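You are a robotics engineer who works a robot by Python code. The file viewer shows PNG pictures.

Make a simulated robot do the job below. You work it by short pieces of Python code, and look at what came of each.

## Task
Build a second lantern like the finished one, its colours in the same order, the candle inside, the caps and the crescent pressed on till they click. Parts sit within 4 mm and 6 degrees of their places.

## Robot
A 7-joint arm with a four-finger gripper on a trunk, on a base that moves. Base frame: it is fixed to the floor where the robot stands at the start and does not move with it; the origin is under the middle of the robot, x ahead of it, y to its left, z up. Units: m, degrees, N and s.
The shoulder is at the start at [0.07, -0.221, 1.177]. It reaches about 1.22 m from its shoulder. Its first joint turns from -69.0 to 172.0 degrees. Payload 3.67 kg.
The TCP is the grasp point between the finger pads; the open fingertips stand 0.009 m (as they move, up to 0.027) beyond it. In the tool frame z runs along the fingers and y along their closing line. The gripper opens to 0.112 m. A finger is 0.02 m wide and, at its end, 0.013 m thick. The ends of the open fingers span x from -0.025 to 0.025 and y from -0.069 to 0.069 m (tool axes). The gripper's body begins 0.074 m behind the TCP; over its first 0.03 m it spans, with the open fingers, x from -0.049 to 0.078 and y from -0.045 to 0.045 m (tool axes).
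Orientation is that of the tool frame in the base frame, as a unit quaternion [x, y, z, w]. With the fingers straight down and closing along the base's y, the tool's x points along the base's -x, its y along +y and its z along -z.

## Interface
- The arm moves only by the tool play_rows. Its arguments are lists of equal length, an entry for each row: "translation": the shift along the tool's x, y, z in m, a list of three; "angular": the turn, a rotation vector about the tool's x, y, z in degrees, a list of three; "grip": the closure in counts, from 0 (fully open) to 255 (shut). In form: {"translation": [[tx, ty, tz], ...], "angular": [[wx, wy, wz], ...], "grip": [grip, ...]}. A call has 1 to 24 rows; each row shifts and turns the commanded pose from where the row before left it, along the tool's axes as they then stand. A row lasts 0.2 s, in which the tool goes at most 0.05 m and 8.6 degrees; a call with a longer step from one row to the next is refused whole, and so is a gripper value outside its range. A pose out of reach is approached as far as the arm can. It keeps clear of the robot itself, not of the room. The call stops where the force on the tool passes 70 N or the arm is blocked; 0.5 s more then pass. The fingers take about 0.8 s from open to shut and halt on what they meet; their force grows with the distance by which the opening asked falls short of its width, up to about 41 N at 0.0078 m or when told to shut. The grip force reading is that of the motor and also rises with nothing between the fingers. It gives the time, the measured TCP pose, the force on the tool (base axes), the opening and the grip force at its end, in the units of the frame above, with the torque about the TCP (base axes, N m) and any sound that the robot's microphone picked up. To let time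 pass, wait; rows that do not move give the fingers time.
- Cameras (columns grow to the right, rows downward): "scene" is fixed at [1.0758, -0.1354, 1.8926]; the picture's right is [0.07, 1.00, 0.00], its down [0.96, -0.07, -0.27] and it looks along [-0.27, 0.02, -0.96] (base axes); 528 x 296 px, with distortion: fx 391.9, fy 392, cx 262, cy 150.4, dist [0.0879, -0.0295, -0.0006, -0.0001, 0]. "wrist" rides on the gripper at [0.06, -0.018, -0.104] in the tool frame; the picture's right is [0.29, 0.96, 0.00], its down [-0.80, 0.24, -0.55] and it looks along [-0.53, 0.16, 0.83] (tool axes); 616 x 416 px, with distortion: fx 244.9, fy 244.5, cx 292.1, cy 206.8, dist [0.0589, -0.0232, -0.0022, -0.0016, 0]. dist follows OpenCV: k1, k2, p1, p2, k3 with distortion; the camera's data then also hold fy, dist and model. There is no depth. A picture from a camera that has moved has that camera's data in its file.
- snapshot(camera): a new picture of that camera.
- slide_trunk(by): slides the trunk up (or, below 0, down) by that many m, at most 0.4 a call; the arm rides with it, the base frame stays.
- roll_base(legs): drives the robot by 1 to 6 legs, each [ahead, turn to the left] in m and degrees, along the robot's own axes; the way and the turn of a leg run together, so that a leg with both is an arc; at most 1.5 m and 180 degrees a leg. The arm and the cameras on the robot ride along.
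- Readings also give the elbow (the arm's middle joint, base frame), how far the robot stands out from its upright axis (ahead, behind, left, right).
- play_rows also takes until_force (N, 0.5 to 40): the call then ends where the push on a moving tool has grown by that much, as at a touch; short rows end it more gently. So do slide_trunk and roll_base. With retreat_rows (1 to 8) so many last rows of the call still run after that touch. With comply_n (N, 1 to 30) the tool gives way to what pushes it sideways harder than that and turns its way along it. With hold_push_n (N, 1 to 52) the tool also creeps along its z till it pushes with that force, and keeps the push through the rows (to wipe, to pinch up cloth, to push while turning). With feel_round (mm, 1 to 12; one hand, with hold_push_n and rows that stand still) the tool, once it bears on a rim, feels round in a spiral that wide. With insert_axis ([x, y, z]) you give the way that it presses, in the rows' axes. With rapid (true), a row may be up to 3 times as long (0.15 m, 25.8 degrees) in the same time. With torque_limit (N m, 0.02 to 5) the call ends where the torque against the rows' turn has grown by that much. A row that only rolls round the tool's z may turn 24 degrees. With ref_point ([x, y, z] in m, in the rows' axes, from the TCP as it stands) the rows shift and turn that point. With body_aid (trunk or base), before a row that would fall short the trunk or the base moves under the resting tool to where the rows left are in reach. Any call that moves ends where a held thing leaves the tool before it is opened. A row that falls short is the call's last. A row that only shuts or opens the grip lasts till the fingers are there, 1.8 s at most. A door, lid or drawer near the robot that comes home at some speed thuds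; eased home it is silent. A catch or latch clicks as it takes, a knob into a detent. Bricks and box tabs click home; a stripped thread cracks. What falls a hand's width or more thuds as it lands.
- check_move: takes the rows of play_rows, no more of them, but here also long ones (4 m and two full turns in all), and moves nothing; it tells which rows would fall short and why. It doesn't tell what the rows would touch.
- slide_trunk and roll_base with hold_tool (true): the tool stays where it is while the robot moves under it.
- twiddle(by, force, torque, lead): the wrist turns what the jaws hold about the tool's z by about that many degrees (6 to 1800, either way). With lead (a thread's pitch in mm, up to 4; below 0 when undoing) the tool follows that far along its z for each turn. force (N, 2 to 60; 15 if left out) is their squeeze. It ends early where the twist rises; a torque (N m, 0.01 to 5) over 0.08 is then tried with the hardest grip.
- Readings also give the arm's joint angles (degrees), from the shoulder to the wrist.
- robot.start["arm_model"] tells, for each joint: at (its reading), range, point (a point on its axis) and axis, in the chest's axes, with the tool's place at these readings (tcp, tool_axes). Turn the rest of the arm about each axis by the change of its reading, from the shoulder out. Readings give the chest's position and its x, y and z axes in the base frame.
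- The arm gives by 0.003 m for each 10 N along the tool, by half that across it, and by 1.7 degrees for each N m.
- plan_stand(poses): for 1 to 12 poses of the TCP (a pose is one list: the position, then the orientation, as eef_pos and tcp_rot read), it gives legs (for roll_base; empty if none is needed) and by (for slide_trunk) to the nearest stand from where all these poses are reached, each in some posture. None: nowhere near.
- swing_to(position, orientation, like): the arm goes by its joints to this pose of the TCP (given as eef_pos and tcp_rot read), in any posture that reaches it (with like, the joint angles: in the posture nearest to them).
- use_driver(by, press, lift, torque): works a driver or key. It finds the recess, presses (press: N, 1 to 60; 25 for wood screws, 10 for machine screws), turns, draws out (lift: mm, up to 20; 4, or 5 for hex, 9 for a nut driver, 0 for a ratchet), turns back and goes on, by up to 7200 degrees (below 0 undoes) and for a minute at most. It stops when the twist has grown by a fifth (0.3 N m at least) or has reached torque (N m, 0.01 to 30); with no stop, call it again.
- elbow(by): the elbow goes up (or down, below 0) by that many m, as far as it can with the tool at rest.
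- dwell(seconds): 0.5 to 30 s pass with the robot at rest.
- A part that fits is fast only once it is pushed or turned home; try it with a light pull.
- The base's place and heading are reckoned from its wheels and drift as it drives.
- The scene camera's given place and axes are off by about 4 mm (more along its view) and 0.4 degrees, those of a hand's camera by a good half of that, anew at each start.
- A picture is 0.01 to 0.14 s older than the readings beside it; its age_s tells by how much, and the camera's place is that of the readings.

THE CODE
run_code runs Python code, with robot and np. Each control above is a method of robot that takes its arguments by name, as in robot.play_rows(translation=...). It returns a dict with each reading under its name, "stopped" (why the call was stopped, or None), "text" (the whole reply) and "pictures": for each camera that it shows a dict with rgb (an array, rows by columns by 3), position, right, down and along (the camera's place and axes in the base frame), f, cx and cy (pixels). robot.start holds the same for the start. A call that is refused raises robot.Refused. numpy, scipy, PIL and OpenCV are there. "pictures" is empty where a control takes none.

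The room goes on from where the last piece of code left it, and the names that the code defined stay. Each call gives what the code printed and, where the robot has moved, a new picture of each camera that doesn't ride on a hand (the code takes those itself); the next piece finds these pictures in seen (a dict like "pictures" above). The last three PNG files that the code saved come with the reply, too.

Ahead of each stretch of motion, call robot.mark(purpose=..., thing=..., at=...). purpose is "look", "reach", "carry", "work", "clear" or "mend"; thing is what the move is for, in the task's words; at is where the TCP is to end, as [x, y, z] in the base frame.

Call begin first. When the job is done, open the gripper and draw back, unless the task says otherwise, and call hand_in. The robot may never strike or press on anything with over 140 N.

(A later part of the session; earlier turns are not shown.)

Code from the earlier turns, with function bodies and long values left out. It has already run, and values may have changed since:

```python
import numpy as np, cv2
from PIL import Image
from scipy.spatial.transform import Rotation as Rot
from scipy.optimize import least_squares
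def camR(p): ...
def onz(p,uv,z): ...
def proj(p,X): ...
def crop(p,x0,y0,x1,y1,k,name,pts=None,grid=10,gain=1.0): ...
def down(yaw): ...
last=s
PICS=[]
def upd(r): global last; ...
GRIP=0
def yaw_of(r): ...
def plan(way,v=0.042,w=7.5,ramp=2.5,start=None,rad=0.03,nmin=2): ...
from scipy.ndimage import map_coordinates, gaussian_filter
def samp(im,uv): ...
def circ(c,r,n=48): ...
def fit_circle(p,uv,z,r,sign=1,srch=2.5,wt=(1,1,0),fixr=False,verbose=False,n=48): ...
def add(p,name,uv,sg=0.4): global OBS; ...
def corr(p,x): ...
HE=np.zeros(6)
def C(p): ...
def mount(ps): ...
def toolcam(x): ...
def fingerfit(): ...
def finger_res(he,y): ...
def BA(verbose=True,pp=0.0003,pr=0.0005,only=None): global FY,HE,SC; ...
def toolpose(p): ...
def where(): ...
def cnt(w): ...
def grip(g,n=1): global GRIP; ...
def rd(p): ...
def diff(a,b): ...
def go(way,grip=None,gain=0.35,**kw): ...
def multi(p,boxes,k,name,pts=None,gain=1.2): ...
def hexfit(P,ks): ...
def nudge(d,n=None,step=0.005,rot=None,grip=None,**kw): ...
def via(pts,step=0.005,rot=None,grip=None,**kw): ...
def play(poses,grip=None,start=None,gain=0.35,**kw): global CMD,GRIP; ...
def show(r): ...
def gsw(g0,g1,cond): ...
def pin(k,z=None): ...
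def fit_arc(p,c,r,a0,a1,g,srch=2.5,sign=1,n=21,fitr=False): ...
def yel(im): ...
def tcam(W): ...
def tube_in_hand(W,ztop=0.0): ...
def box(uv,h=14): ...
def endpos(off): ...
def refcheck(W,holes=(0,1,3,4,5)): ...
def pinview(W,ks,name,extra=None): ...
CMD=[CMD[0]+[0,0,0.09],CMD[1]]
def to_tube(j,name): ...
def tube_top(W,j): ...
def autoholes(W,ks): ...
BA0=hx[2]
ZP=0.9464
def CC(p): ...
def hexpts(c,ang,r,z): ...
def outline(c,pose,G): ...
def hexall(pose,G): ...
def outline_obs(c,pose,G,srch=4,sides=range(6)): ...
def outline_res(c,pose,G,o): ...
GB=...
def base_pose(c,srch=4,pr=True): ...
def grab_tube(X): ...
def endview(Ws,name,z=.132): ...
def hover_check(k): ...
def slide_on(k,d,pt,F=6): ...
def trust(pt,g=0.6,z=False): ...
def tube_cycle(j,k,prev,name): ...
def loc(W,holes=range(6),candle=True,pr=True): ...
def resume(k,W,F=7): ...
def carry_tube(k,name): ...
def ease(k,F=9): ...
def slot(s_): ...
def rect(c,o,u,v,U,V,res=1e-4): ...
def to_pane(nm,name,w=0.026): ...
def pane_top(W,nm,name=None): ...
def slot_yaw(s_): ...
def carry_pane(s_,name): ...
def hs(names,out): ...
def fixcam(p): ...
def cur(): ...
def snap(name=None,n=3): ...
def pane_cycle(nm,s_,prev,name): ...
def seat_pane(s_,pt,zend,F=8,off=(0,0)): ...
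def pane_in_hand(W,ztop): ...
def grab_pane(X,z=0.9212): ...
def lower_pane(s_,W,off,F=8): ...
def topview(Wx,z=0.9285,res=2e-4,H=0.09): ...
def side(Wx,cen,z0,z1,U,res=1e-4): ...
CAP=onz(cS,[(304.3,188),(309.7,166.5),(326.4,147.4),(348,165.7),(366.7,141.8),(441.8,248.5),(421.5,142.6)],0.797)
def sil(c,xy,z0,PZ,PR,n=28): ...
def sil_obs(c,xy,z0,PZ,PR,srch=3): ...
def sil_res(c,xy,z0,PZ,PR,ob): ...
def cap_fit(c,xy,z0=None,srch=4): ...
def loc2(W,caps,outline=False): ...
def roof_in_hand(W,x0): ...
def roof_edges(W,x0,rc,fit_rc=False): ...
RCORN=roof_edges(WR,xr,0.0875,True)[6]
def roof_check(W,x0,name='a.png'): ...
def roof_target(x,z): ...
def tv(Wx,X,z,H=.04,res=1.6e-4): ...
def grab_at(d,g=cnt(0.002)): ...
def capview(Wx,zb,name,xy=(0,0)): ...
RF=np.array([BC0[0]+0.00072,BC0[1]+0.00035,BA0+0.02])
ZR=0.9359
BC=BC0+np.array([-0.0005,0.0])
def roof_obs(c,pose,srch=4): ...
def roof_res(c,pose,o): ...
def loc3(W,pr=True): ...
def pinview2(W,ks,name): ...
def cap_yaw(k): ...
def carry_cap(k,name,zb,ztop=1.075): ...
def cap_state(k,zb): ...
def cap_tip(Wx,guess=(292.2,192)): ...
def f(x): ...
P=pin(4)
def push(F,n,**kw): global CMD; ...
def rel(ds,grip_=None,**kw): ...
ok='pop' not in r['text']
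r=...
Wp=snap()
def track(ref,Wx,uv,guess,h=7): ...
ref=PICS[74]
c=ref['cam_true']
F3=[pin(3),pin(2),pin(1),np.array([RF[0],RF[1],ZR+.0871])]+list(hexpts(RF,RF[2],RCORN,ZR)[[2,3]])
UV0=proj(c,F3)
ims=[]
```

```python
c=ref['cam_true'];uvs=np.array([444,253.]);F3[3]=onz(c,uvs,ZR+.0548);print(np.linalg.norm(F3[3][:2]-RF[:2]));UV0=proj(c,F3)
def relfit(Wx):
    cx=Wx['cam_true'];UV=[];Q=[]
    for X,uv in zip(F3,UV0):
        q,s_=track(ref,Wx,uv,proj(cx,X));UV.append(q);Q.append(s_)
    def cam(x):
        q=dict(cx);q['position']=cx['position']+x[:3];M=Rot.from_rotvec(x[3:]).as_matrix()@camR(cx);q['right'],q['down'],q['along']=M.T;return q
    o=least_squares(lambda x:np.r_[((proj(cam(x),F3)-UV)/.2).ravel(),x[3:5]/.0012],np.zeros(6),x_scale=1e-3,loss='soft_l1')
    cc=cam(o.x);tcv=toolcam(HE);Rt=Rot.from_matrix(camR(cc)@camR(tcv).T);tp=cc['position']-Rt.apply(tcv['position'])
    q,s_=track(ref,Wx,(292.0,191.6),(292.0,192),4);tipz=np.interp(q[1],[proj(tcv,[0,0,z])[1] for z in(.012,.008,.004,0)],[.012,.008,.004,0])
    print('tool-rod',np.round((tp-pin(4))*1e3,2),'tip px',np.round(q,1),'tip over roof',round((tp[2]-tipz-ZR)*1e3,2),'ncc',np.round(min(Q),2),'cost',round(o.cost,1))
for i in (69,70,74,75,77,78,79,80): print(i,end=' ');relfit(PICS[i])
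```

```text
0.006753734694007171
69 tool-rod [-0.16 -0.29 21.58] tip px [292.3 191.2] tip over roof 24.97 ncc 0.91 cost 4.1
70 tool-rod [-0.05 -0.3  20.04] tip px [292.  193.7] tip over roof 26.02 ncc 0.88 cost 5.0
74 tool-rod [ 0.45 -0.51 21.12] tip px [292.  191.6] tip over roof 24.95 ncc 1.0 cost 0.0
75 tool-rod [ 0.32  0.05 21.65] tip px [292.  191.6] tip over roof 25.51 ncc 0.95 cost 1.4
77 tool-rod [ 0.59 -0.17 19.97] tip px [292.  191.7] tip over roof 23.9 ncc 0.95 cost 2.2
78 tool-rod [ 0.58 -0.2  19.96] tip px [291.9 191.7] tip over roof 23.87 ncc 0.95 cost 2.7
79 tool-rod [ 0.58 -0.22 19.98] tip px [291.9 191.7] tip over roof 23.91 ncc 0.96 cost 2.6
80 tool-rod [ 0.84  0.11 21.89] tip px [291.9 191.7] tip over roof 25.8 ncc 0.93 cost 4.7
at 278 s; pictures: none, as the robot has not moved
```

```python
CMD=list(cur())
robot.mark(purpose='mend',thing='the first cap',at=[P[0],P[1],0.98])
r=rel([(0,0,.004),(0,0,.005),(-.0002,-.0003,.003)],gain=0)
W=snap();loc3(W);relfit(W)
robot.mark(purpose='work',thing='the first cap',at=[P[0],P[1],0.966])
r=push(28,13)
W=snap();loc3(W);relfit(W);capview(W,0.0303,'a.png')
```

```text
t 279.3 F [-0.5, -0.2, 0.3] T [0.04, -0.01, -0.01] w 0.0124 gf 36.6 []
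tool [ 0.8763 -0.2584  0.9817] rpy [ 0.01 -0.21 -7.09]
  vs commanded [0.5 1.4 1.5] [ 0.14 -0.24  0.13] joints [143.7, 21.0, -40.6, 120.4, 26.8, -21.4, -32.1]
pic 81
loc3: sides [ 5 22 22  0  0  0] shift [-0.67  0.94 -0.17  0.05 -0.48  3.51] res 0.43
tool-rod [ 1.18  0.03 35.17] tip px [292.  191.7] tip over roof 39.08 ncc 0.53 cost 57.0
t 282.1 F [-3.0, -4.5, 27.3] T [-0.04, 0.06, -0.01] w 0.0124 gf 37.0 ['mean force: [-1.76, -2.73, 18.14]', 'heard: snap']
tool [ 0.8763 -0.2586  0.9643] rpy [-0.26 -0.38 -6.99]
pic 82
loc3: sides [ 4 22 22  0  0  0] shift [-0.07  0.36  0.46  0.05 -0.2   2.51] res 0.35
tool-rod [ 0.58 -0.13 17.63] tip px [291.9 193.8] tip over roof 23.68 ncc 0.88 cost 11.0
at 282 s; pictures: scene, a.png
```

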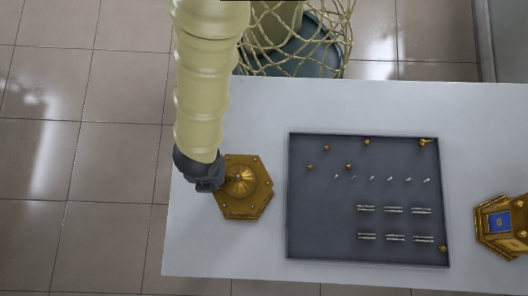

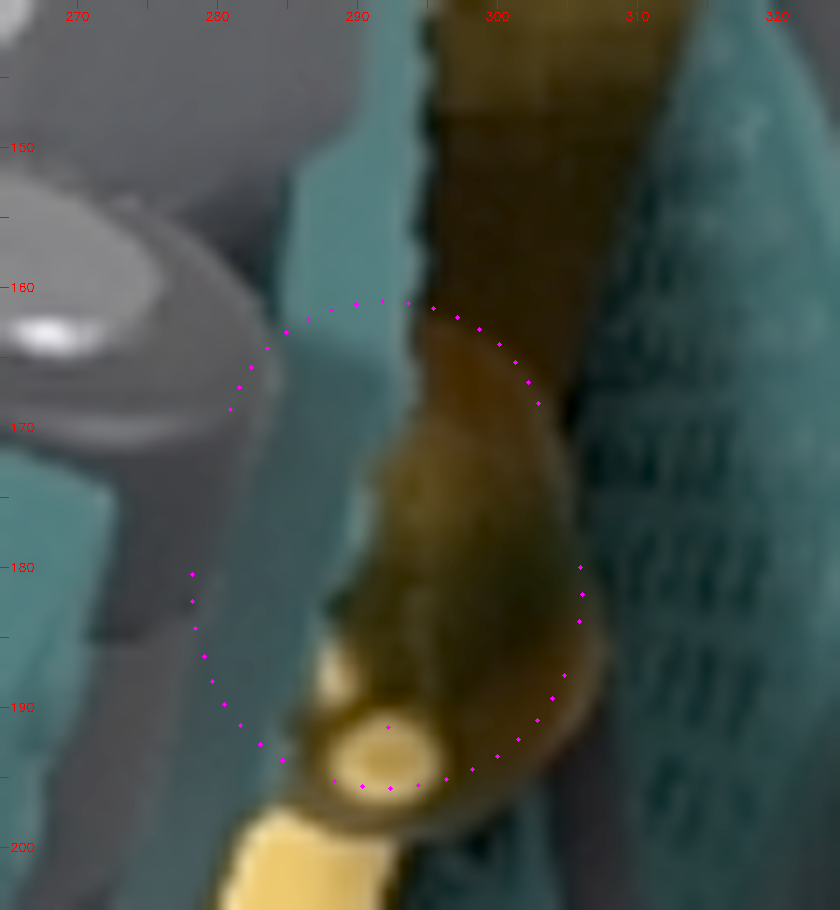

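```python
r=push(45,6)
W=snap();loc3(W);relfit(W);capview(W,0.0303,'a.png')
```

```text
t 283.5 F [-2.1, -6.0, 43.4] T [0.12, 0.2, -0.01] w 0.0124 gf 36.3 ['mean force: [-1.97, -4.93, 40.32]']
tool [ 0.876  -0.2588  0.9622] rpy [ 0.06 -0.25 -7.23]
pic 83
loc3: sides [ 4 22 22  0  0  0] shift [-0.51 -0.24  0.08  0.29 -0.38  6.34] res 0.43
tool-rod [ 0.58 -0.19 16.72] tip px [292.  194.8] tip over roof 23.78 ncc 0.84 cost 20.9
at 284 s; pictures: scene, a.png
```

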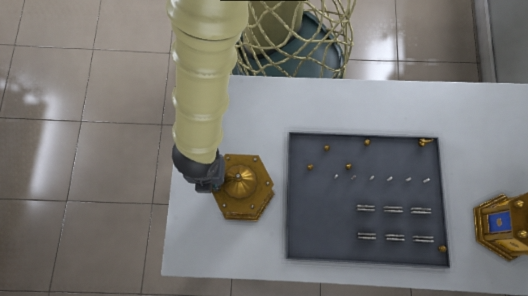

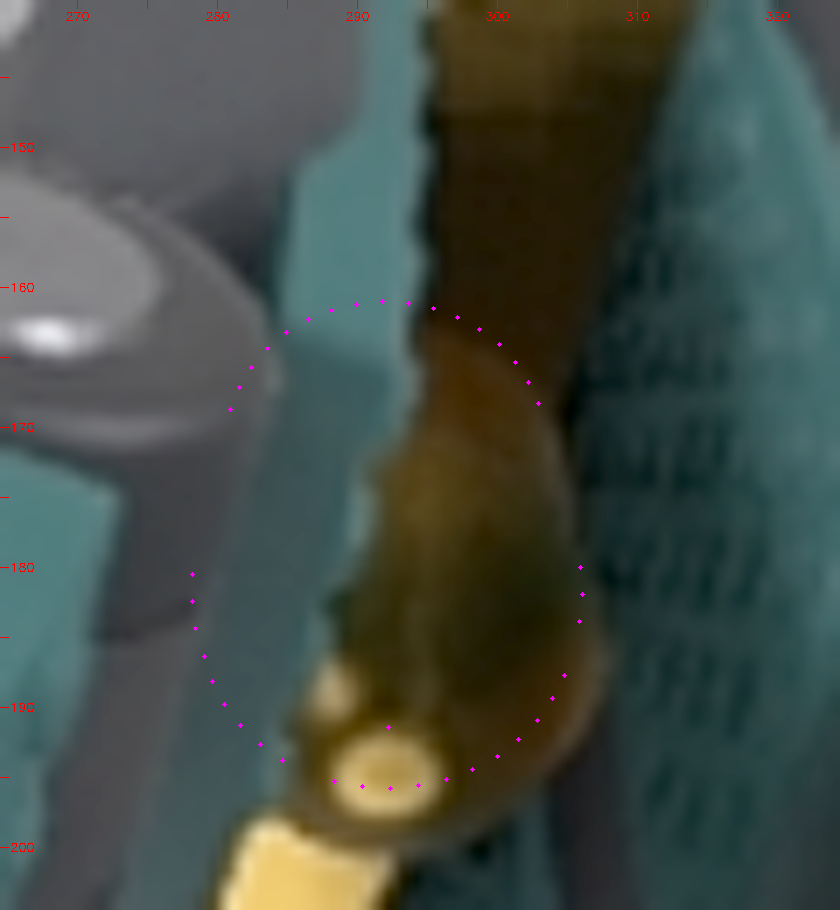

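```python
import inspect
robot.mark(purpose='clear',thing='first cap',at=[0.876,-0.259,0.9635])
r=rel([(0,0,.004),(0,0,.004),(0,0,.003),(0,0,.0015)],gain=0)
print(cur()[0])
```

```text
t 284.5 F [-1.2, -2.9, 9.9] T [0.08, 0.02, -0.05] w 0.0124 gf 36.2 []
tool [ 0.876  -0.2588  0.9622] rpy [ 0.09 -0.16 -7.23]
  vs commanded [  0.3   1.  -12.5] [ 0.22 -0.21 -0.01] joints [142.6, 22.8, -39.5, 120.0, 26.5, -19.6, -32.0]
[ 0.876  -0.2588  0.9622]
at 285 s; pictures: scene
```

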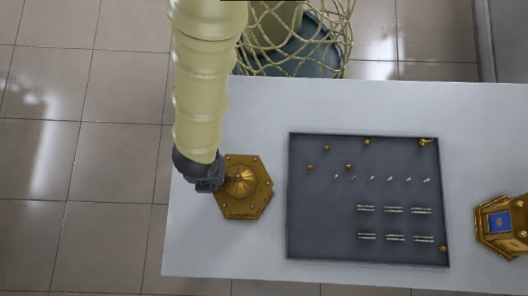

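```python
r=rel([(0,0.0003,.0025),(0,0.0003,.0019),(0,0,0),(0,0,0)],gain=0)
W=snap();loc3(W);relfit(W)
```

```text
t 285.4 F [-1.3, -1.6, 0.2] T [-0.01, 0.04, 0.01] w 0.0124 gf 36.4 ['mean force: [-1.55, -1.53, 0.32]', 'heard: pop']
tool [ 0.8767 -0.2576  0.9632] rpy [-0.05  0.01 -7.06]
  vs commanded [  0.9   1.6 -15.9] [ 0.11 -0.03  0.15] joints [142.4, 22.6, -39.5, 120.0, 26.5, -19.6, -31.9]
pic 84
loc3: sides [ 3 21 22  0  0  0] shift [-0.19  0.16  1.41 -0.03 -0.09  3.4 ] res 0.36
tool-rod [ 0.95  0.11 16.66] tip px [292.  194.8] tip over roof 23.72 ncc 0.85 cost 13.9
at 285 s; pictures: scene
```

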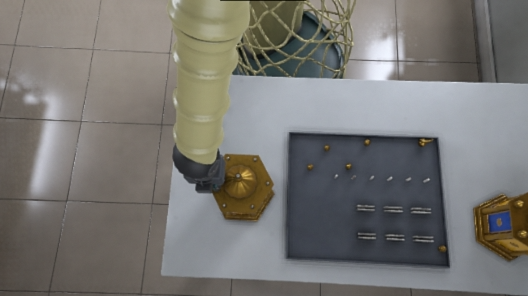

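```python
CMD=list(cur());P=pin(4)
robot.mark(purpose='mend',thing='first cap',at=[P[0],P[1],ZP+.037])
p,R=CMD
o=cnt(.019);d=np.array([-.0009,-.0002,.0036])
r=play([(p,R),(p+d,R),(p+d,R),(p+d,R)],[o,o,o,cnt(.002)],gain=0)
W=snap();loc3(W);relfit(W);capview(W,.0303,'a.png')
```

```text
t 286.8 F [2.3, -1.9, -1.1] T [0.0, 0.02, 0.03] w 0.0124 gf 38.0 ['mean force: [1.36, -0.43, 0.2]', 'heard: snap']
tool [ 0.8762 -0.2586  0.9679] rpy [-0.05  0.01 -7.14]
  vs commanded [ 0.4 -0.8  1.1] [-0.    0.   -0.07] joints [142.8, 22.3, -39.7, 120.2, 26.4, -20.0, -31.8]
pic 85
loc3: sides [ 2 21 21  0  0  0] shift [-0.35  1.35  0.15  0.02 -0.59  6.49] res 0.26
tool-rod [ 0.72 -0.06 20.74] tip px [292.  190.7] tip over roof 23.67 ncc 0.97 cost 1.9
at 287 s; pictures: scene, a.png
```

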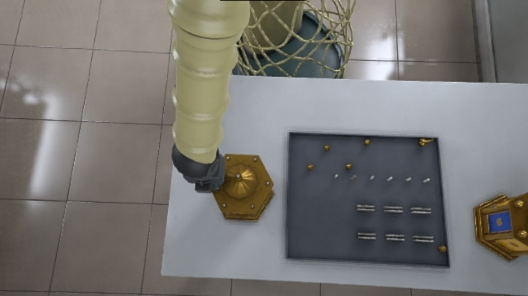

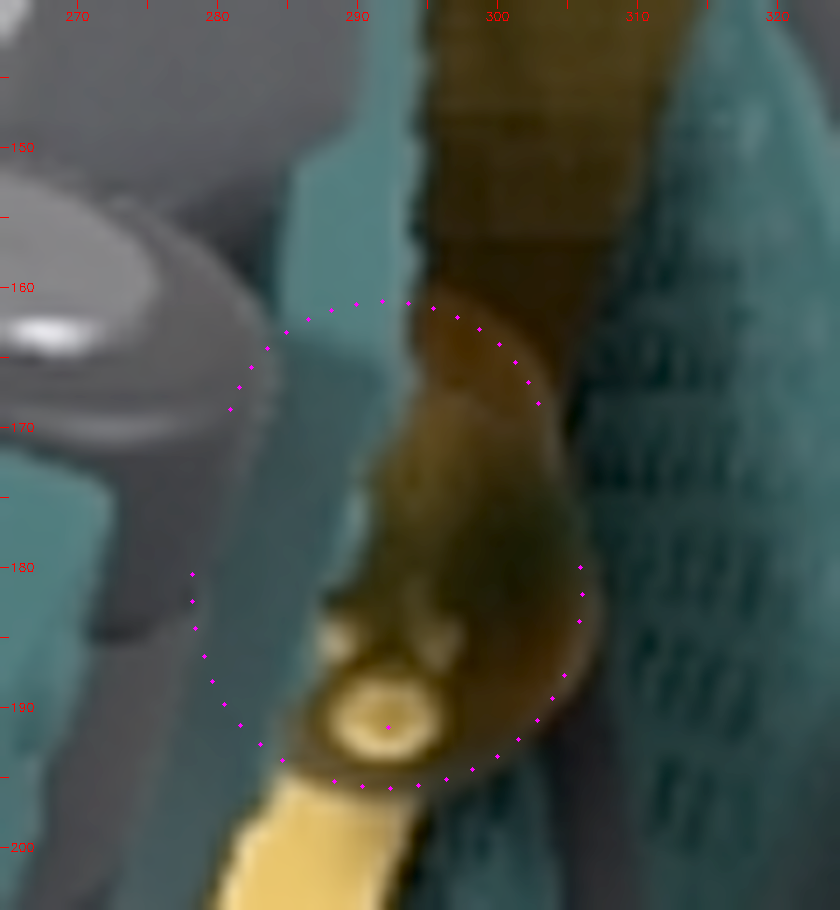

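```python
robot.mark(purpose='work',thing='first cap',at=list(cur()[0]+[0,0,.001]))
r=rel([(.0003,-.0002,.0009),(0,0,0),(0,0,0)],gain=0)
```

```text
t 287.5 F [2.6, -1.3, 0.0] T [0.0, -0.03, 0.05] w 0.0124 gf 38.1 ['mean force: [2.46, -1.04, 0.29]']
tool [ 0.8762 -0.2586  0.9679] rpy [-0.04 -0.   -7.13]
  vs commanded [ 0.1 -0.6  0.2] [ 0.   -0.01 -0.07] joints [142.9, 22.3, -39.7, 120.2, 26.4, -20.0, -31.8]
at 288 s; pictures: scene
```

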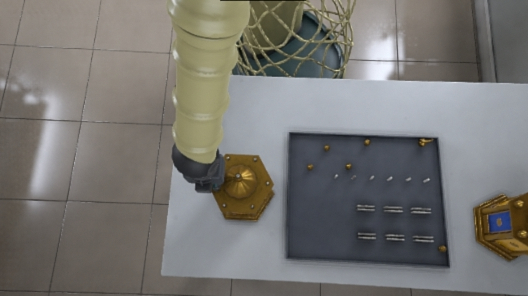

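```python
r=rel([(.0002,-.0001,.0011),(0,0,0),(0,0,0)],gain=0)
```

```text
t 288.2 F [-0.3, 2.5, -0.7] T [0.06, 0.01, 0.01] w 0.0124 gf 37.6 ['mean force: [-0.89, 0.56, -0.53]']
tool [ 0.8763 -0.2587  0.9679] rpy [ 0.01  0.12 -7.14]
  vs commanded [ 0.  -0.6 -0.9] [ 0.07  0.1  -0.08] joints [142.8, 22.3, -39.8, 120.1, 26.4, -20.2, -31.8]
at 288 s; pictures: scene
```

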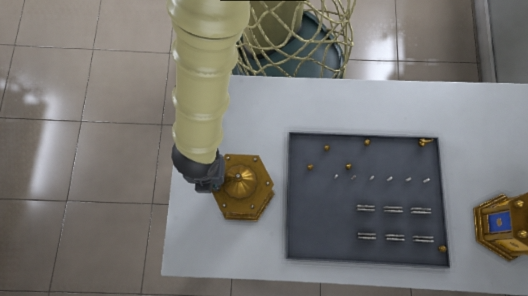

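```python
r=rel([(0,0,.0011),(0,0,0),(0,0,0)],gain=0)
W=snap();loc3(W);relfit(W)
```

```text
t 288.9 F [-2.2, 2.2, -3.8] T [0.02, 0.01, -0.01] w 0.0124 gf 37.7 ['mean force: [-1.73, 2.05, -2.65]']
tool [ 0.8756 -0.2574  0.9677] rpy [-0.1   0.14 -7.06]
  vs commanded [-0.7  0.7 -2.2] [-0.03  0.14  0.  ] joints [142.8, 22.3, -39.8, 120.1, 26.3, -20.2, -31.8]
pic 86
loc3: sides [ 4 22 22  0  0  0] shift [-0.86  1.88  0.14 -0.03 -0.96  2.15] res 0.39
tool-rod [ 0.84 -0.1  20.91] tip px [292.  190.7] tip over roof 23.83 ncc 0.97 cost 2.4
at 289 s; pictures: scene
```

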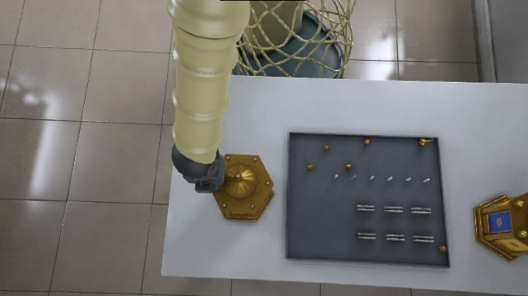

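```python
def heard(r):
    return ' '.join(l[7:] for l in r['text'].split('\n') if l.startswith('heard:'))
p,R=CMD[0].copy(),CMD[1]
robot.mark(purpose='clear',thing='first cap',at=[p[0],p[1],1.0])
o=cnt(.019)
r=rel([(0,0,-.001),(0,0,.003),(0,0,.009),(0,0,.016)],o,gain=0.35)
print(heard(r))
Wr=snap();loc3(Wr)
if 'pop' not in heard(r):
    c=CAP[3];Y=down(-7.25)
    robot.mark(purpose='reach',thing='second cap',at=[c[0],c[1],.815])
    x,y,z=CMD[0]
    r=go([((x,y,1.075),CMD[1],0.03),((c[0],c[1]-.06,1.075),Y,0.10),((c[0],c[1],.89),Y,0.02),((c[0],c[1],.846),Y)],grip=gsw(o,cnt(.026),lambda p:p[2]>1.03))
    W=snap();y_,e,n=cap_fit(C(W),CAP[3]);p,R=toolpose(W);print('cap',y_,e,n,'cap-tool',np.round((y_-p[:2])*1e3,1),p)
    from PIL import Image
    Image.fromarray(W['rgb']).resize((1232,832),Image.LANCZOS).save('a.png')
    Image.fromarray(Wr['rgb']).resize((1232,832),Image.LANCZOS).save('b.png')
```

```text
t 291.2 F [0.7, 0.1, -1.1] T [0.01, 0.0, 0.01] w 0.0192 gf 0.0 []
tool [ 0.8773 -0.2584  0.9957] rpy [ 0.06 -0.09 -7.1 ]
  vs commanded [ 1.  -0.3 -1.2] [ 0.1  -0.11 -0.04] joints [145.1, 20.1, -41.4, 120.6, 25.7, -22.8, -31.2]

pic 87
loc3: sides [ 7 22 22  0  0  0] shift [ 1.26  1.16 -0.49  0.1  -0.32  5.24] res 0.33
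t 295.1 F [-1.3, -0.5, 0.6] T [0.0, 0.0, -0.04] w 0.0259 gf 0.0 []
tool [0.837  0.1153 0.8438] rpy [ 0.11  0.12 -7.11]
  vs commanded [ 0.6  0.1 -2.2] [0.12 0.11 0.14] joints [124.4, -1.9, -7.9, 117.3, 45.9, -10.7, -11.2]
pic 88
cap [0.8367 0.1156] 0.7139356028952895 28 cap-tool [-0.3  0.4] [0.837  0.1153 0.8438]
at 295 s; pictures: scene, a.png, b.png
```

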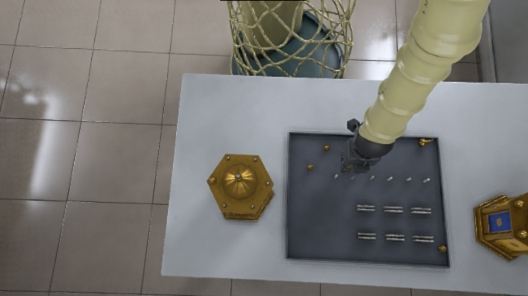

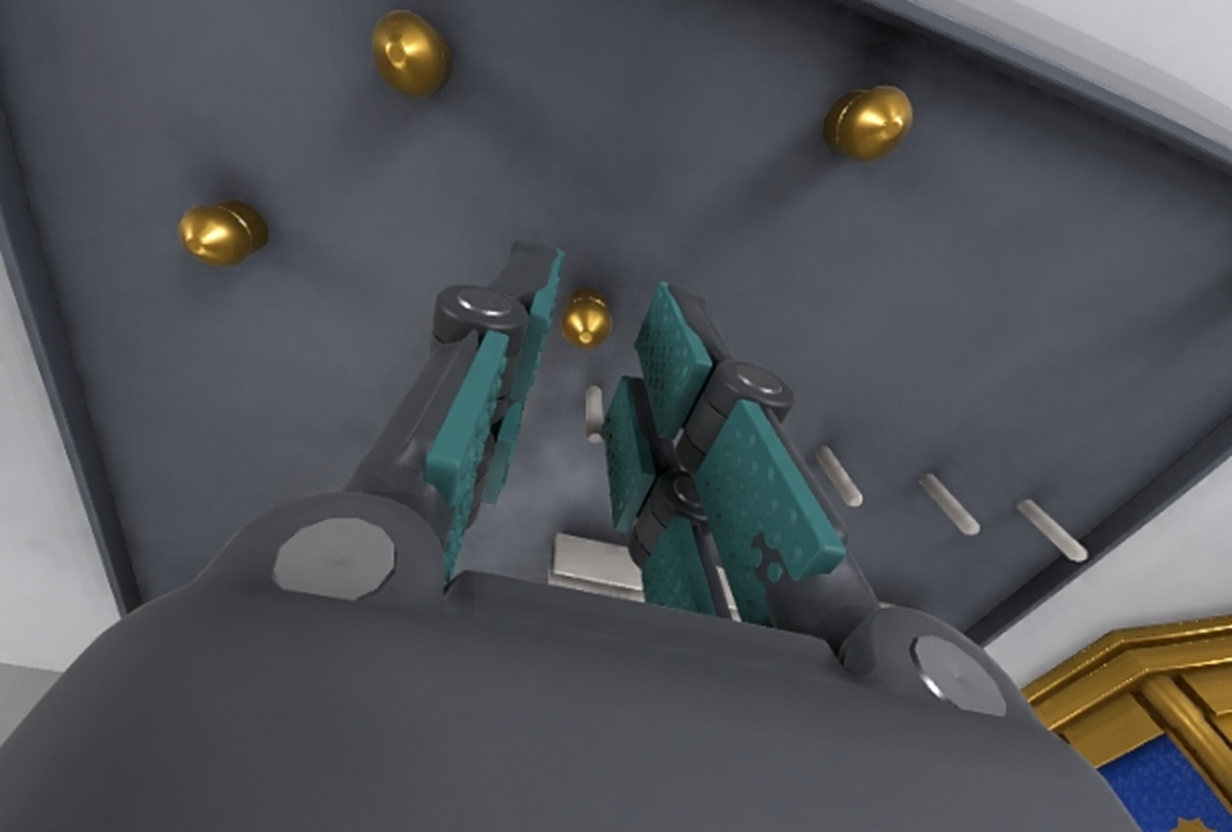

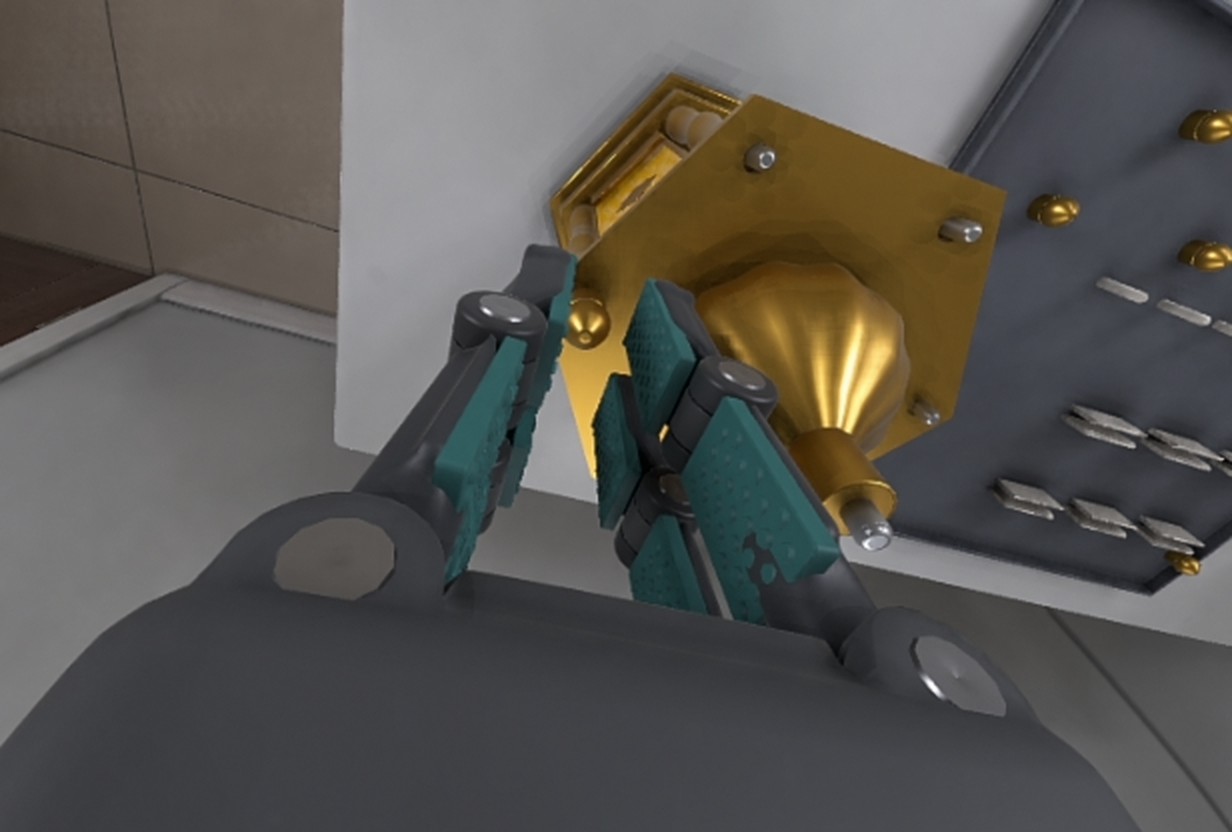

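```python
sh=loc2(W,[1,2,3,4])
def refit(pics):
    n=len(pics);x=np.r_[RF,np.zeros(6*n)]
    cs=[C(p) for p in pics]
    def cam(c,x):
        q=dict(c);q['position']=c['position']-x[:3];M=Rot.from_rotvec(x[3:]).as_matrix()@camR(c);q['right'],q['down'],q['along']=M.T;return q
    for it in range(3):
        obs=[roof_obs(cam(c,x[3+6*i:9+6*i]),x[:3],6 if it==0 else 2.5) for i,c in enumerate(cs)]
        def f(x):
            return np.concatenate([np.r_[x[3+6*i:6+6*i]/.0008,x[6+6*i:9+6*i]/.0008,roof_res(cam(c,x[3+6*i:9+6*i]),x[:3],obs[i])/.6] for i,c in enumerate(cs)])
        o=least_squares(f,x,loss='soft_l1',f_scale=1.5,x_scale=np.r_[1e-3,1e-3,.1,np.ones(6*n)*1e-3]);x=o.x
    print(np.round(x[:3],5),np.round(x[3:].reshape(-1,6)*1e3,1));return x[:3]
RFn=refit([PICS[i] for i in (84,85,86,87)]);print(RF,BC,BA0)
```

```text
loc2: caps [1] outline 0 shift [-0.22  1.81  0.32 -0.12 -0.   -0.03] cost 22.1
[ 0.886  -0.1895 22.0069] [[-0.1 -0.5  0.3  0.   0.2 -0. ]
 [-0.1 -0.1 -0.6  0.1  0.   0.1]
 [-0.9  0.7 -0.5  0.  -0.3 -0.1]
 [ 1.4 -0.  -1.5  0.1  0.  -0. ]]
[ 0.8857 -0.1911 22.6861] [ 0.8845 -0.1915] 22.666062646070813
at 295 s; pictures: none, as the robot has not moved
```

```python
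BC_old,BA0_old,RF_old=BC.copy(),BA0,RF.copy()
BC=BC+(RFn-RF)[:2];BA0=BA0+(RFn-RF)[2];RF=RFn.copy()
loc3(Wr);pinview2(Wr,[1,2,3],'a.png')
cc=Wr['cam_true'];y_,e,n=cap_fit(cc,pin(4),ZR);print('cap on rod4',y_,e,n,pin(4))
for j in (1,2,3,4): print(j,cap_fit(C(W),CAP[j]),CAP[j])
```

```text
loc3: sides [ 7 22 22  0  0  0] shift [ 1.39 -0.21 -1.21  0.27  0.21 -0.05] res 0.22
rods shown [1, 2, 3] [[465.9, 208.8], [486.4, 116.8], [384.6, 79.2]]
cap on rod4 None 9 0 [ 0.8753 -0.257   0.9464]
1 (array([0.829 , 0.0074]), np.float64(0.6421334011747004), np.int64(28)) [0.8291 0.0058 0.797 ]
2 (array([0.7766, 0.0621]), np.float64(0.884550733730825), np.int64(28)) [0.7763 0.0611 0.797 ]
3 (array([0.8367, 0.1156]), np.float64(0.7139356028952895), np.int64(28)) [0.8364 0.1152 0.797 ]
4 (array([0.771 , 0.1795]), np.float64(0.7519633095622615), np.int64(25)) [0.7704 0.1791 0.797 ]
at 295 s; pictures: a.png
```

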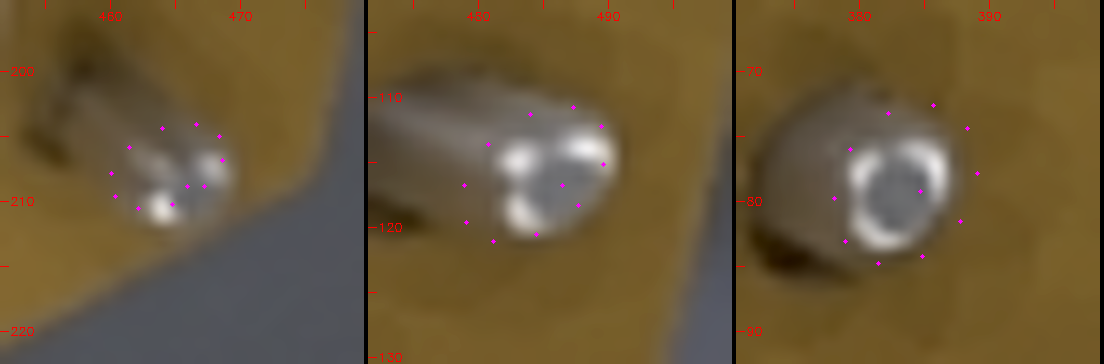

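```python
r=grab_at([-.0003,.0004,-.029])
W=snap();capview(W,.031,'a.png');loc2(W,[1,2,4])
```

```text
t 296.8 F [0.0, -0.2, 0.5] T [0.02, -0.02, -0.04] w 0.0119 gf 36.0 []
tool [0.8358 0.1129 0.8178] rpy [-0.01  0.24 -7.5 ]
  vs commanded [-0.4 -2.6  1.1] [ 0.01  0.23 -0.27] joints [121.6, -0.4, -6.7, 116.0, 46.0, -8.3, -11.3]
pic 89
loc2: caps [] outline 0 shift [0. 0. 0. 0. 0. 0.] cost 0.0
at 297 s; pictures: scene, a.png
```

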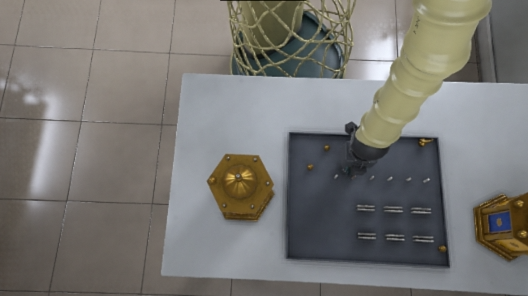

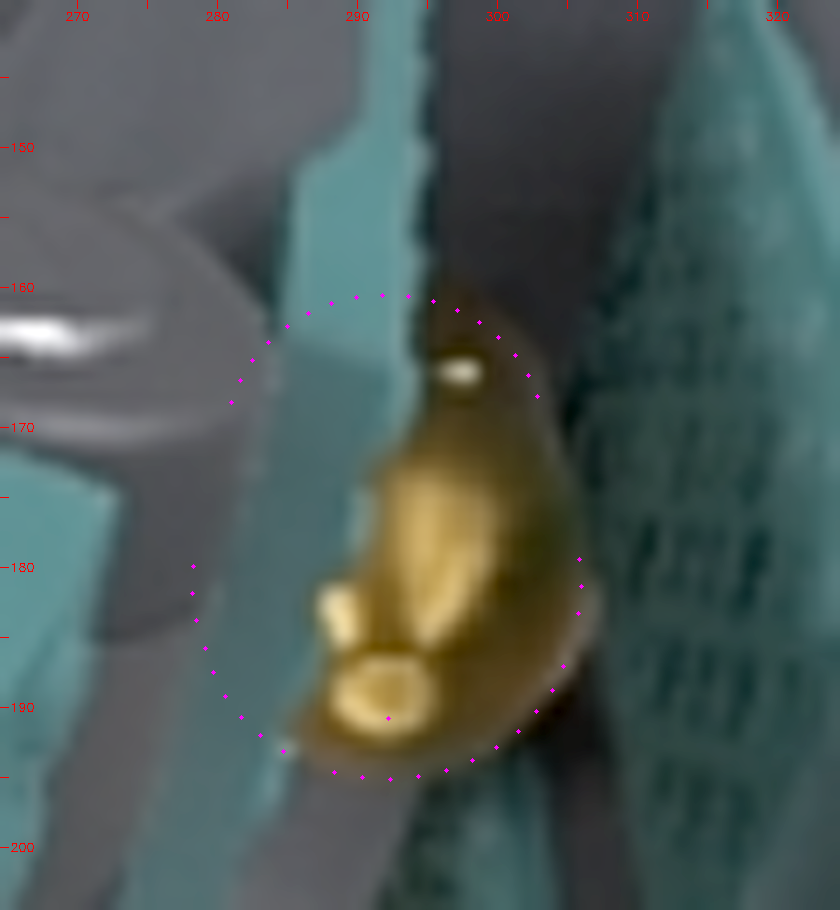

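```python
zb=.0328
r=carry_cap(1,'second cap',zb,ztop=1.025)
W,pt,b=cap_state(1,zb);pinview2(W,range(6),'a.png');Image.fromarray(W['rgb']).resize((1232,832),Image.LANCZOS).save('b.png')
```

```text
t 300.1 F [-0.9, -0.1, 0.1] T [0.04, 0.05, -0.01] w 0.0119 gf 35.0 []
tool [ 0.8945 -0.1228  0.9866] rpy [-0.19 -0.27 -8.12]
  vs commanded [ 0.3 -0.1  0.4] [-0.23 -0.25 -0.19] joints [139.7, 10.1, -30.4, 120.7, 32.9, -22.5, -22.3]
pic 90
loc3: sides [ 0 12  0 12 12 13] shift [-1.54  1.06  2.85  1.22 -0.72 -0.69] res 0.52
cap end - rod xy [ 2.  -1.3] above roof 15.0
rods shown [0, 1, 2, 4, 5] [[225.5, 223.6], [294.4, 164.0], [261.1, 28.5], [38.7, 90.3], [121.7, 200.4]]
at 300 s; pictures: scene, a.png, b.png
```

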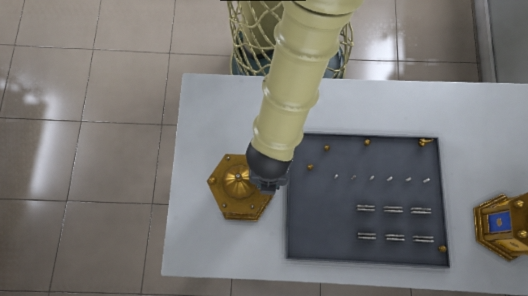

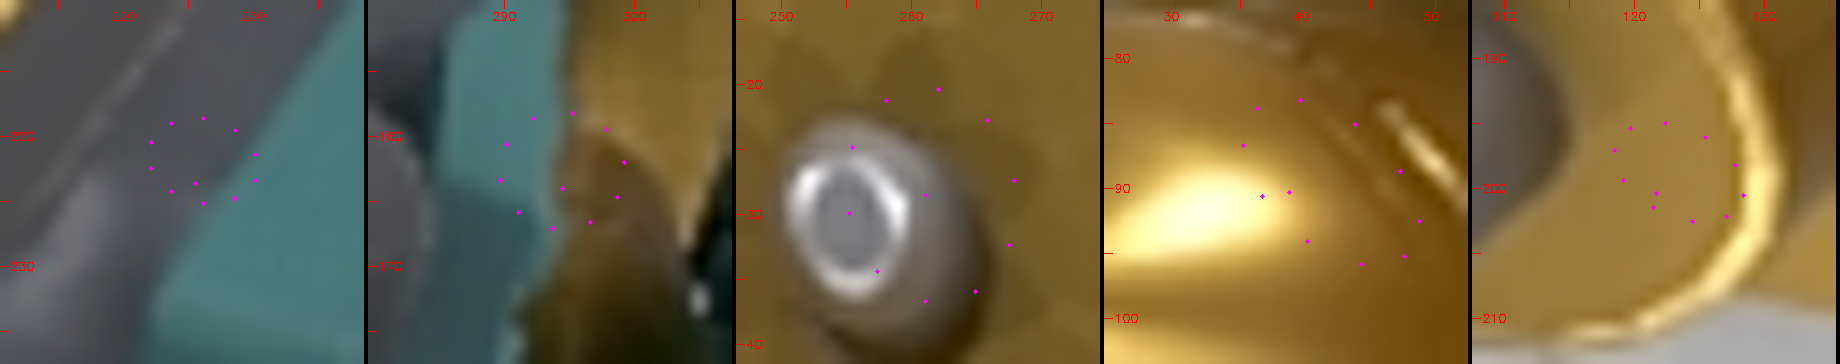

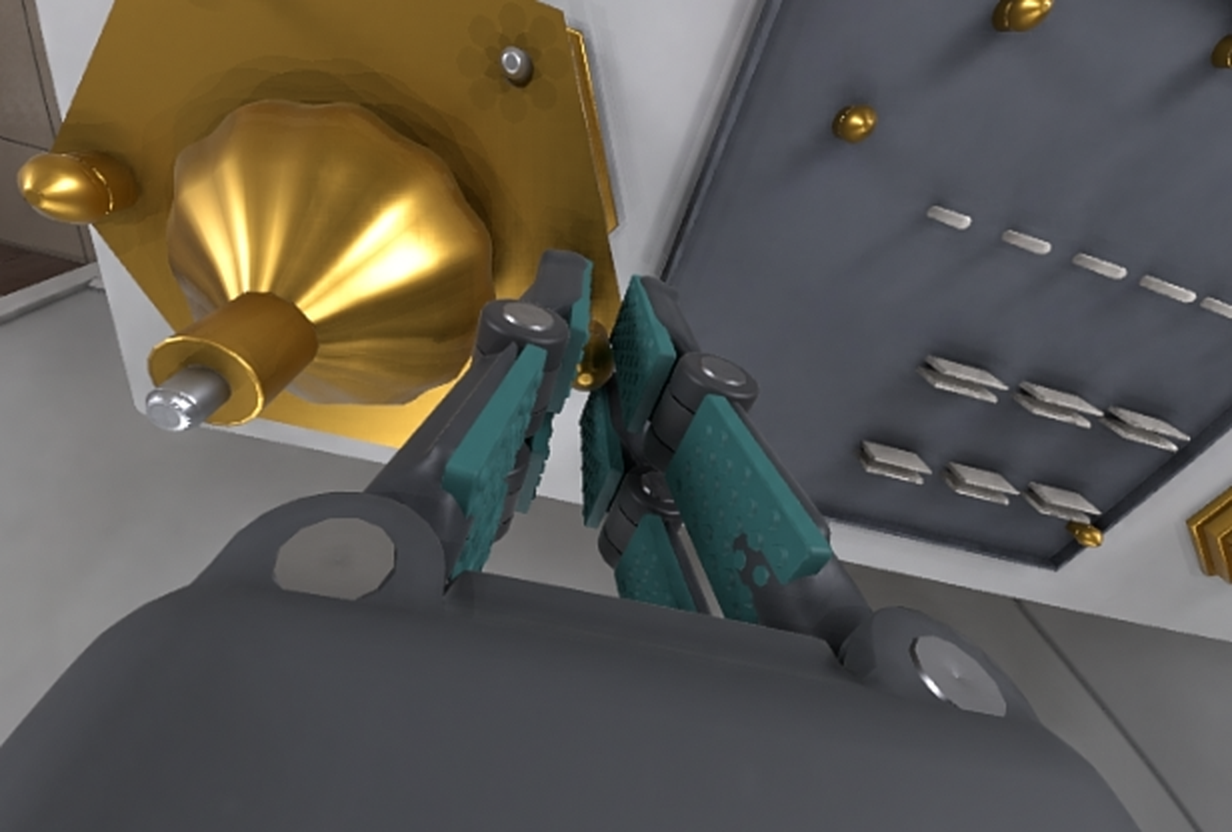

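```python
def hexpts(c,rf,n=12):
    V=[np.array([rf[0]+RCORN*np.cos(np.radians(rf[2]+60*k)),rf[1]+RCORN*np.sin(np.radians(rf[2]+60*k)),ZR]) for k in range(7)]
    return proj(c,np.vstack([np.linspace(V[k],V[k+1],n) for k in range(6)]))
c=C(W)
pts=np.vstack([hexpts(c,RF,25),proj(c,[pin(k) for k in range(6)]),proj(c,[[RF[0],RF[1],ZR+.0871]]),proj(c,circ(np.array([RF[0],RF[1],ZR+.0767]),.009,16))])
crop(W,0,0,320,230,5,'a.png',pts=pts,grid=20)
```

```text
at 300 s; pictures: a.png
```

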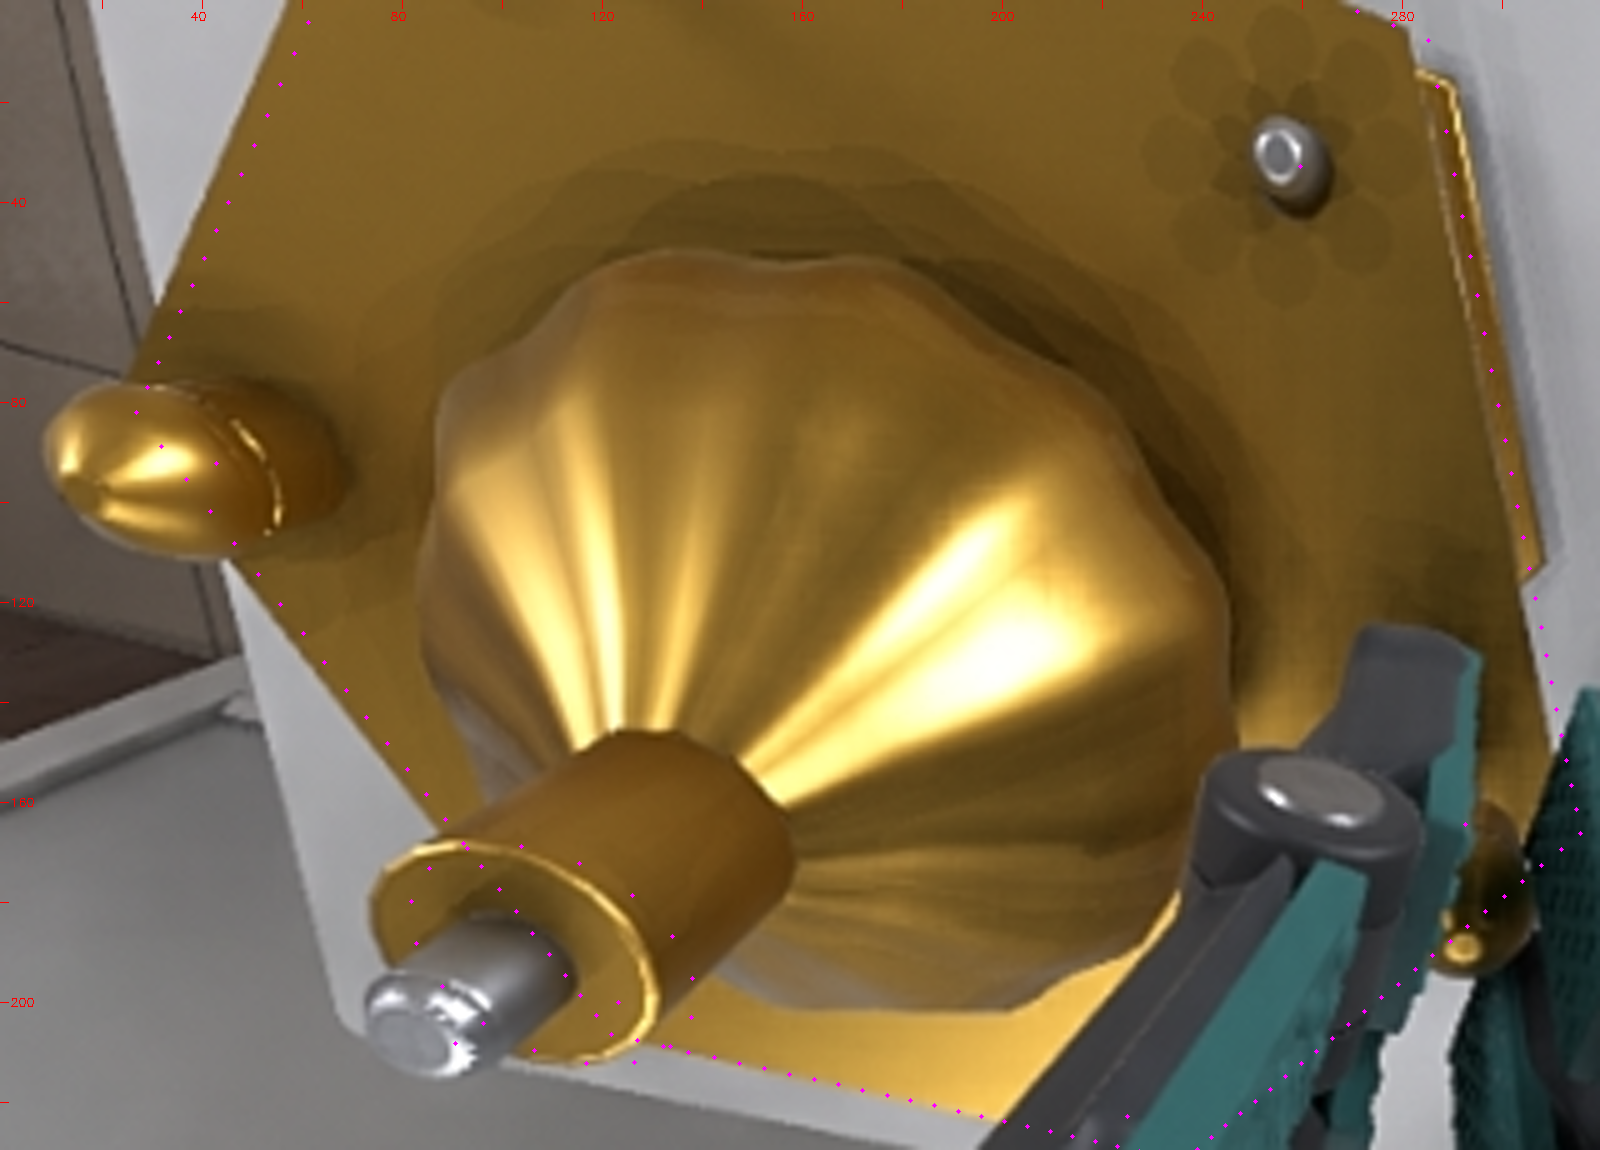

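```python
BC,BA0,RF=BC_old.copy(),BA0_old,RF_old.copy()
print(GB)
# restore the helper that I overwrote
def hexpts(c,a,r,z): return np.array([[c[0]+r*np.cos(np.radians(a+60*k)),c[1]+r*np.sin(np.radians(a+60*k)),z] for k in range(6)])
for i in range(68,91):
    p,R=toolpose(PICS[i]);print(i,np.round(p,4),np.round(R.as_euler('xyz',degrees=True)[2],1))
```

```text
[0.0888 0.7784 0.7872 0.083  0.8    0.0765 0.8192]
68 [ 0.8761 -0.2573  0.983 ] 172.8
69 [ 0.8764 -0.2582  0.9687] 172.8
70 [ 0.876  -0.2588  0.9657] 172.8
71 [ 0.875  -0.2576  0.9905] 172.8
72 [ 0.8768 -0.2582  0.9831] 172.9
73 [ 0.8779 -0.2596  0.9822] 172.8
74 [ 0.8763 -0.2588  0.9677] 172.9
75 [ 0.8761 -0.2583  0.9681] 172.9
76 [ 0.8756 -0.2583  0.9821] 172.9
77 [ 0.8752 -0.2588  0.9665] 172.9
78 [ 0.8752 -0.2588  0.9666] 172.9
79 [ 0.8752 -0.2588  0.9665] 172.9
80 [ 0.8759 -0.2595  0.9682] 172.8
81 [ 0.8763 -0.2584  0.9817] 172.9
82 [ 0.8763 -0.2586  0.9643] 173.0
83 [ 0.876  -0.2588  0.9622] 172.8
84 [ 0.8767 -0.2576  0.9632] 172.9
85 [ 0.8762 -0.2586  0.9679] 172.9
86 [ 0.8756 -0.2574  0.9677] 172.9
87 [ 0.8773 -0.2584  0.9957] 172.9
88 [0.837  0.1153 0.8438] 172.9
89 [0.8358 0.1129 0.8178] 172.5
90 [ 0.8945 -0.1228  0.9866] 171.9
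at 300 s; pictures: none, as the robot has not moved
```

```python
from scipy.spatial import ConvexHull
from matplotlib.path import Path as _P
```

```text
Traceback (most recent call last):
  File "code106", line 3, in <module>
    from matplotlib.path import Path as _P
ModuleNotFoundError: No module named 'matplotlib'
at 300 s; pictures: none, as the robot has not moved
```

```python
def base_clear(c,ob,pose):
    """keep edge points behind which the lantern's own base cannot show"""
    o=np.array(c['position']);V=hexpts(pose,pose[2],RCORN,ZR);keep=[]
    for i,t,low,*_ in ob:
        i=int(i);X=V[i]+t*(V[(i+1)%6]-V[i]);d=X-o;ok=True
        for r_,z in((.0888,.7784),(.0888,.7872),(.083,.8),(.0765,.8192)):
            Y=o+d*(z-o[2])/d[2];a=np.radians(pose[2]+30+60*np.arange(6));h=np.max(np.c_[np.cos(a),np.sin(a)]@(Y[:2]-pose[:2]))
            if h<r_*np.cos(np.pi/6)+.005: ok=False
        keep.append(ok)
    return ob[np.array(keep,bool)]
def camx(c,x):
    q=dict(c);q['position']=c['position']-x[:3];M=Rot.from_rotvec(x[3:]).as_matrix()@camR(c);q['right'],q['down'],q['along']=M.T;return q
def loc3(W,pr=True,sp=.0015,sr=.0015):
    c=C(W);x=np.zeros(6)
    for it in range(4):
        ob=base_clear(camx(c,x),roof_obs(camx(c,x),RF,6 if it<2 else 2.5),RF)
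        o=least_squares(lambda x:np.r_[x[:3]/sp,x[3:5]/sr,x[5]/.006,roof_res(camx(c,x),RF,ob)/.5],x,loss='soft_l1',f_scale=1.5,x_scale=1e-3);x=o.x
    if pr: print('loc3: sides',np.bincount(ob[:,0].astype(int),minlength=6),'shift',np.round(x*1e3,2),'res',round(np.median(np.abs(o.fun[6:]))*.5,2))
    W['cam_true']=camx(c,x);return x[:3]
def rod_top(c,X,rr=.0021,U=.006):
    res=1e-4;us=np.arange(-U,U,res);G=X+np.stack(list(np.meshgrid(us,us))+[np.zeros((len(us),)*2)],-1)
    q=proj(c,G.reshape(-1,3)).reshape(len(us),len(us),2).astype(np.float32);im=cv2.remap(c['rgb'],q[...,0],q[...,1],cv2.INTER_CUBIC).astype(np.float32)
    Bc=np.minimum(im[...,2],170);n=32;yy,xx=np.mgrid[-n:n+1,-n:n+1]*res;rad=np.hypot(xx,yy)
    K=np.where(rad<rr+.0004,1.,0);K/=K.sum();K2=((rad>rr+.0004)&(rad<n*res))*1.;K2/=K2.sum()
    S=cv2.filter2D(Bc,-1,(K-K2).astype(np.float32));S[:25]=S[-25:]=-99;S[:,:25]=S[:,-25:]=-99;j,i=np.unravel_index(S.argmax(),S.shape)
    out=cv2.resize(im.astype(np.uint8),None,fx=2,fy=2);cv2.circle(out,(2*i,2*j),int(2*(rr+.0004)/res),(255,0,255),1);cv2.circle(out,(len(us),len(us)),2,(0,255,0),-1)
    return np.array([us[i],us[j]]),S.max(),out
for i in range(60,68): print(i,np.round(toolpose(PICS[i])[0],4))
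rows=[]
for i,ks in((68,(1,2,3)),(71,(1,2,3)),(86,(1,2,3)),(87,(1,2,3)),(90,(2,))):
    Wx=PICS[i];loc3(Wx);ims=[]
    for k in ks:
        d,s_,im=rod_top(Wx['cam_true'],pin(k));print('   rod',k,np.round(d*1e3,1),round(float(s_)));ims.append(im)
    rows.append(np.vstack(ims+[np.zeros_like(ims[0])]*(3-len(ims))))
Image.fromarray(np.hstack(rows)).save('a.png')
```

```text
60 [ 0.9223 -0.144   0.9365]
61 [0.9997 0.0168 0.9106]
62 [0.9957 0.0189 0.8734]
63 [ 0.883  -0.1921  1.0425]
64 [ 0.8875 -0.1907  1.0385]
65 [ 0.8858 -0.1905  1.0205]
66 [ 0.8895 -0.0163  0.8463]
67 [ 0.8893 -0.0188  0.8148]
loc3: sides [ 7 22 22  0  0  0] shift [-0.84  0.96 -0.49 -0.01  0.33  3.82] res 0.46
   rod 1 [-0.4  0. ] 38
   rod 2 [-0.6 -0.6] 60
   rod 3 [-0.2 -0.5] 64
loc3: sides [ 7 21 15  0  0  0] shift [ 0.11  0.84 -0.05  0.12 -0.24  5.09] res 0.3
   rod 1 [-0.4 -0.3] 41
   rod 2 [-0.5 -0.6] 56
   rod 3 [-0.1 -0.3] 64
loc3: sides [ 3 22 21  0  0  0] shift [-1.4   3.44 -0.79  0.08 -1.01 10.97] res 0.24
   rod 1 [ 0.1 -0.4] 38
   rod 2 [-0.3 -0.7] 54
   rod 3 [-0.1 -1.4] 63
loc3: sides [ 7 22 22  0  0  0] shift [ 0.93  2.37 -1.65 -0.07 -0.2   9.76] res 0.15
   rod 1 [0.6 0.3] 38
   rod 2 [-0.1 -0.3] 58
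   rod 3 [ 0. -1.] 61
loc3: sides [ 0  0  0 12 12 13] shift [ 0.05 -0.05  0.35  0.13  0.07  3.79] res 0.11
   rod 2 [-0.1  0.4] 68
at 300 s; pictures: a.png
```

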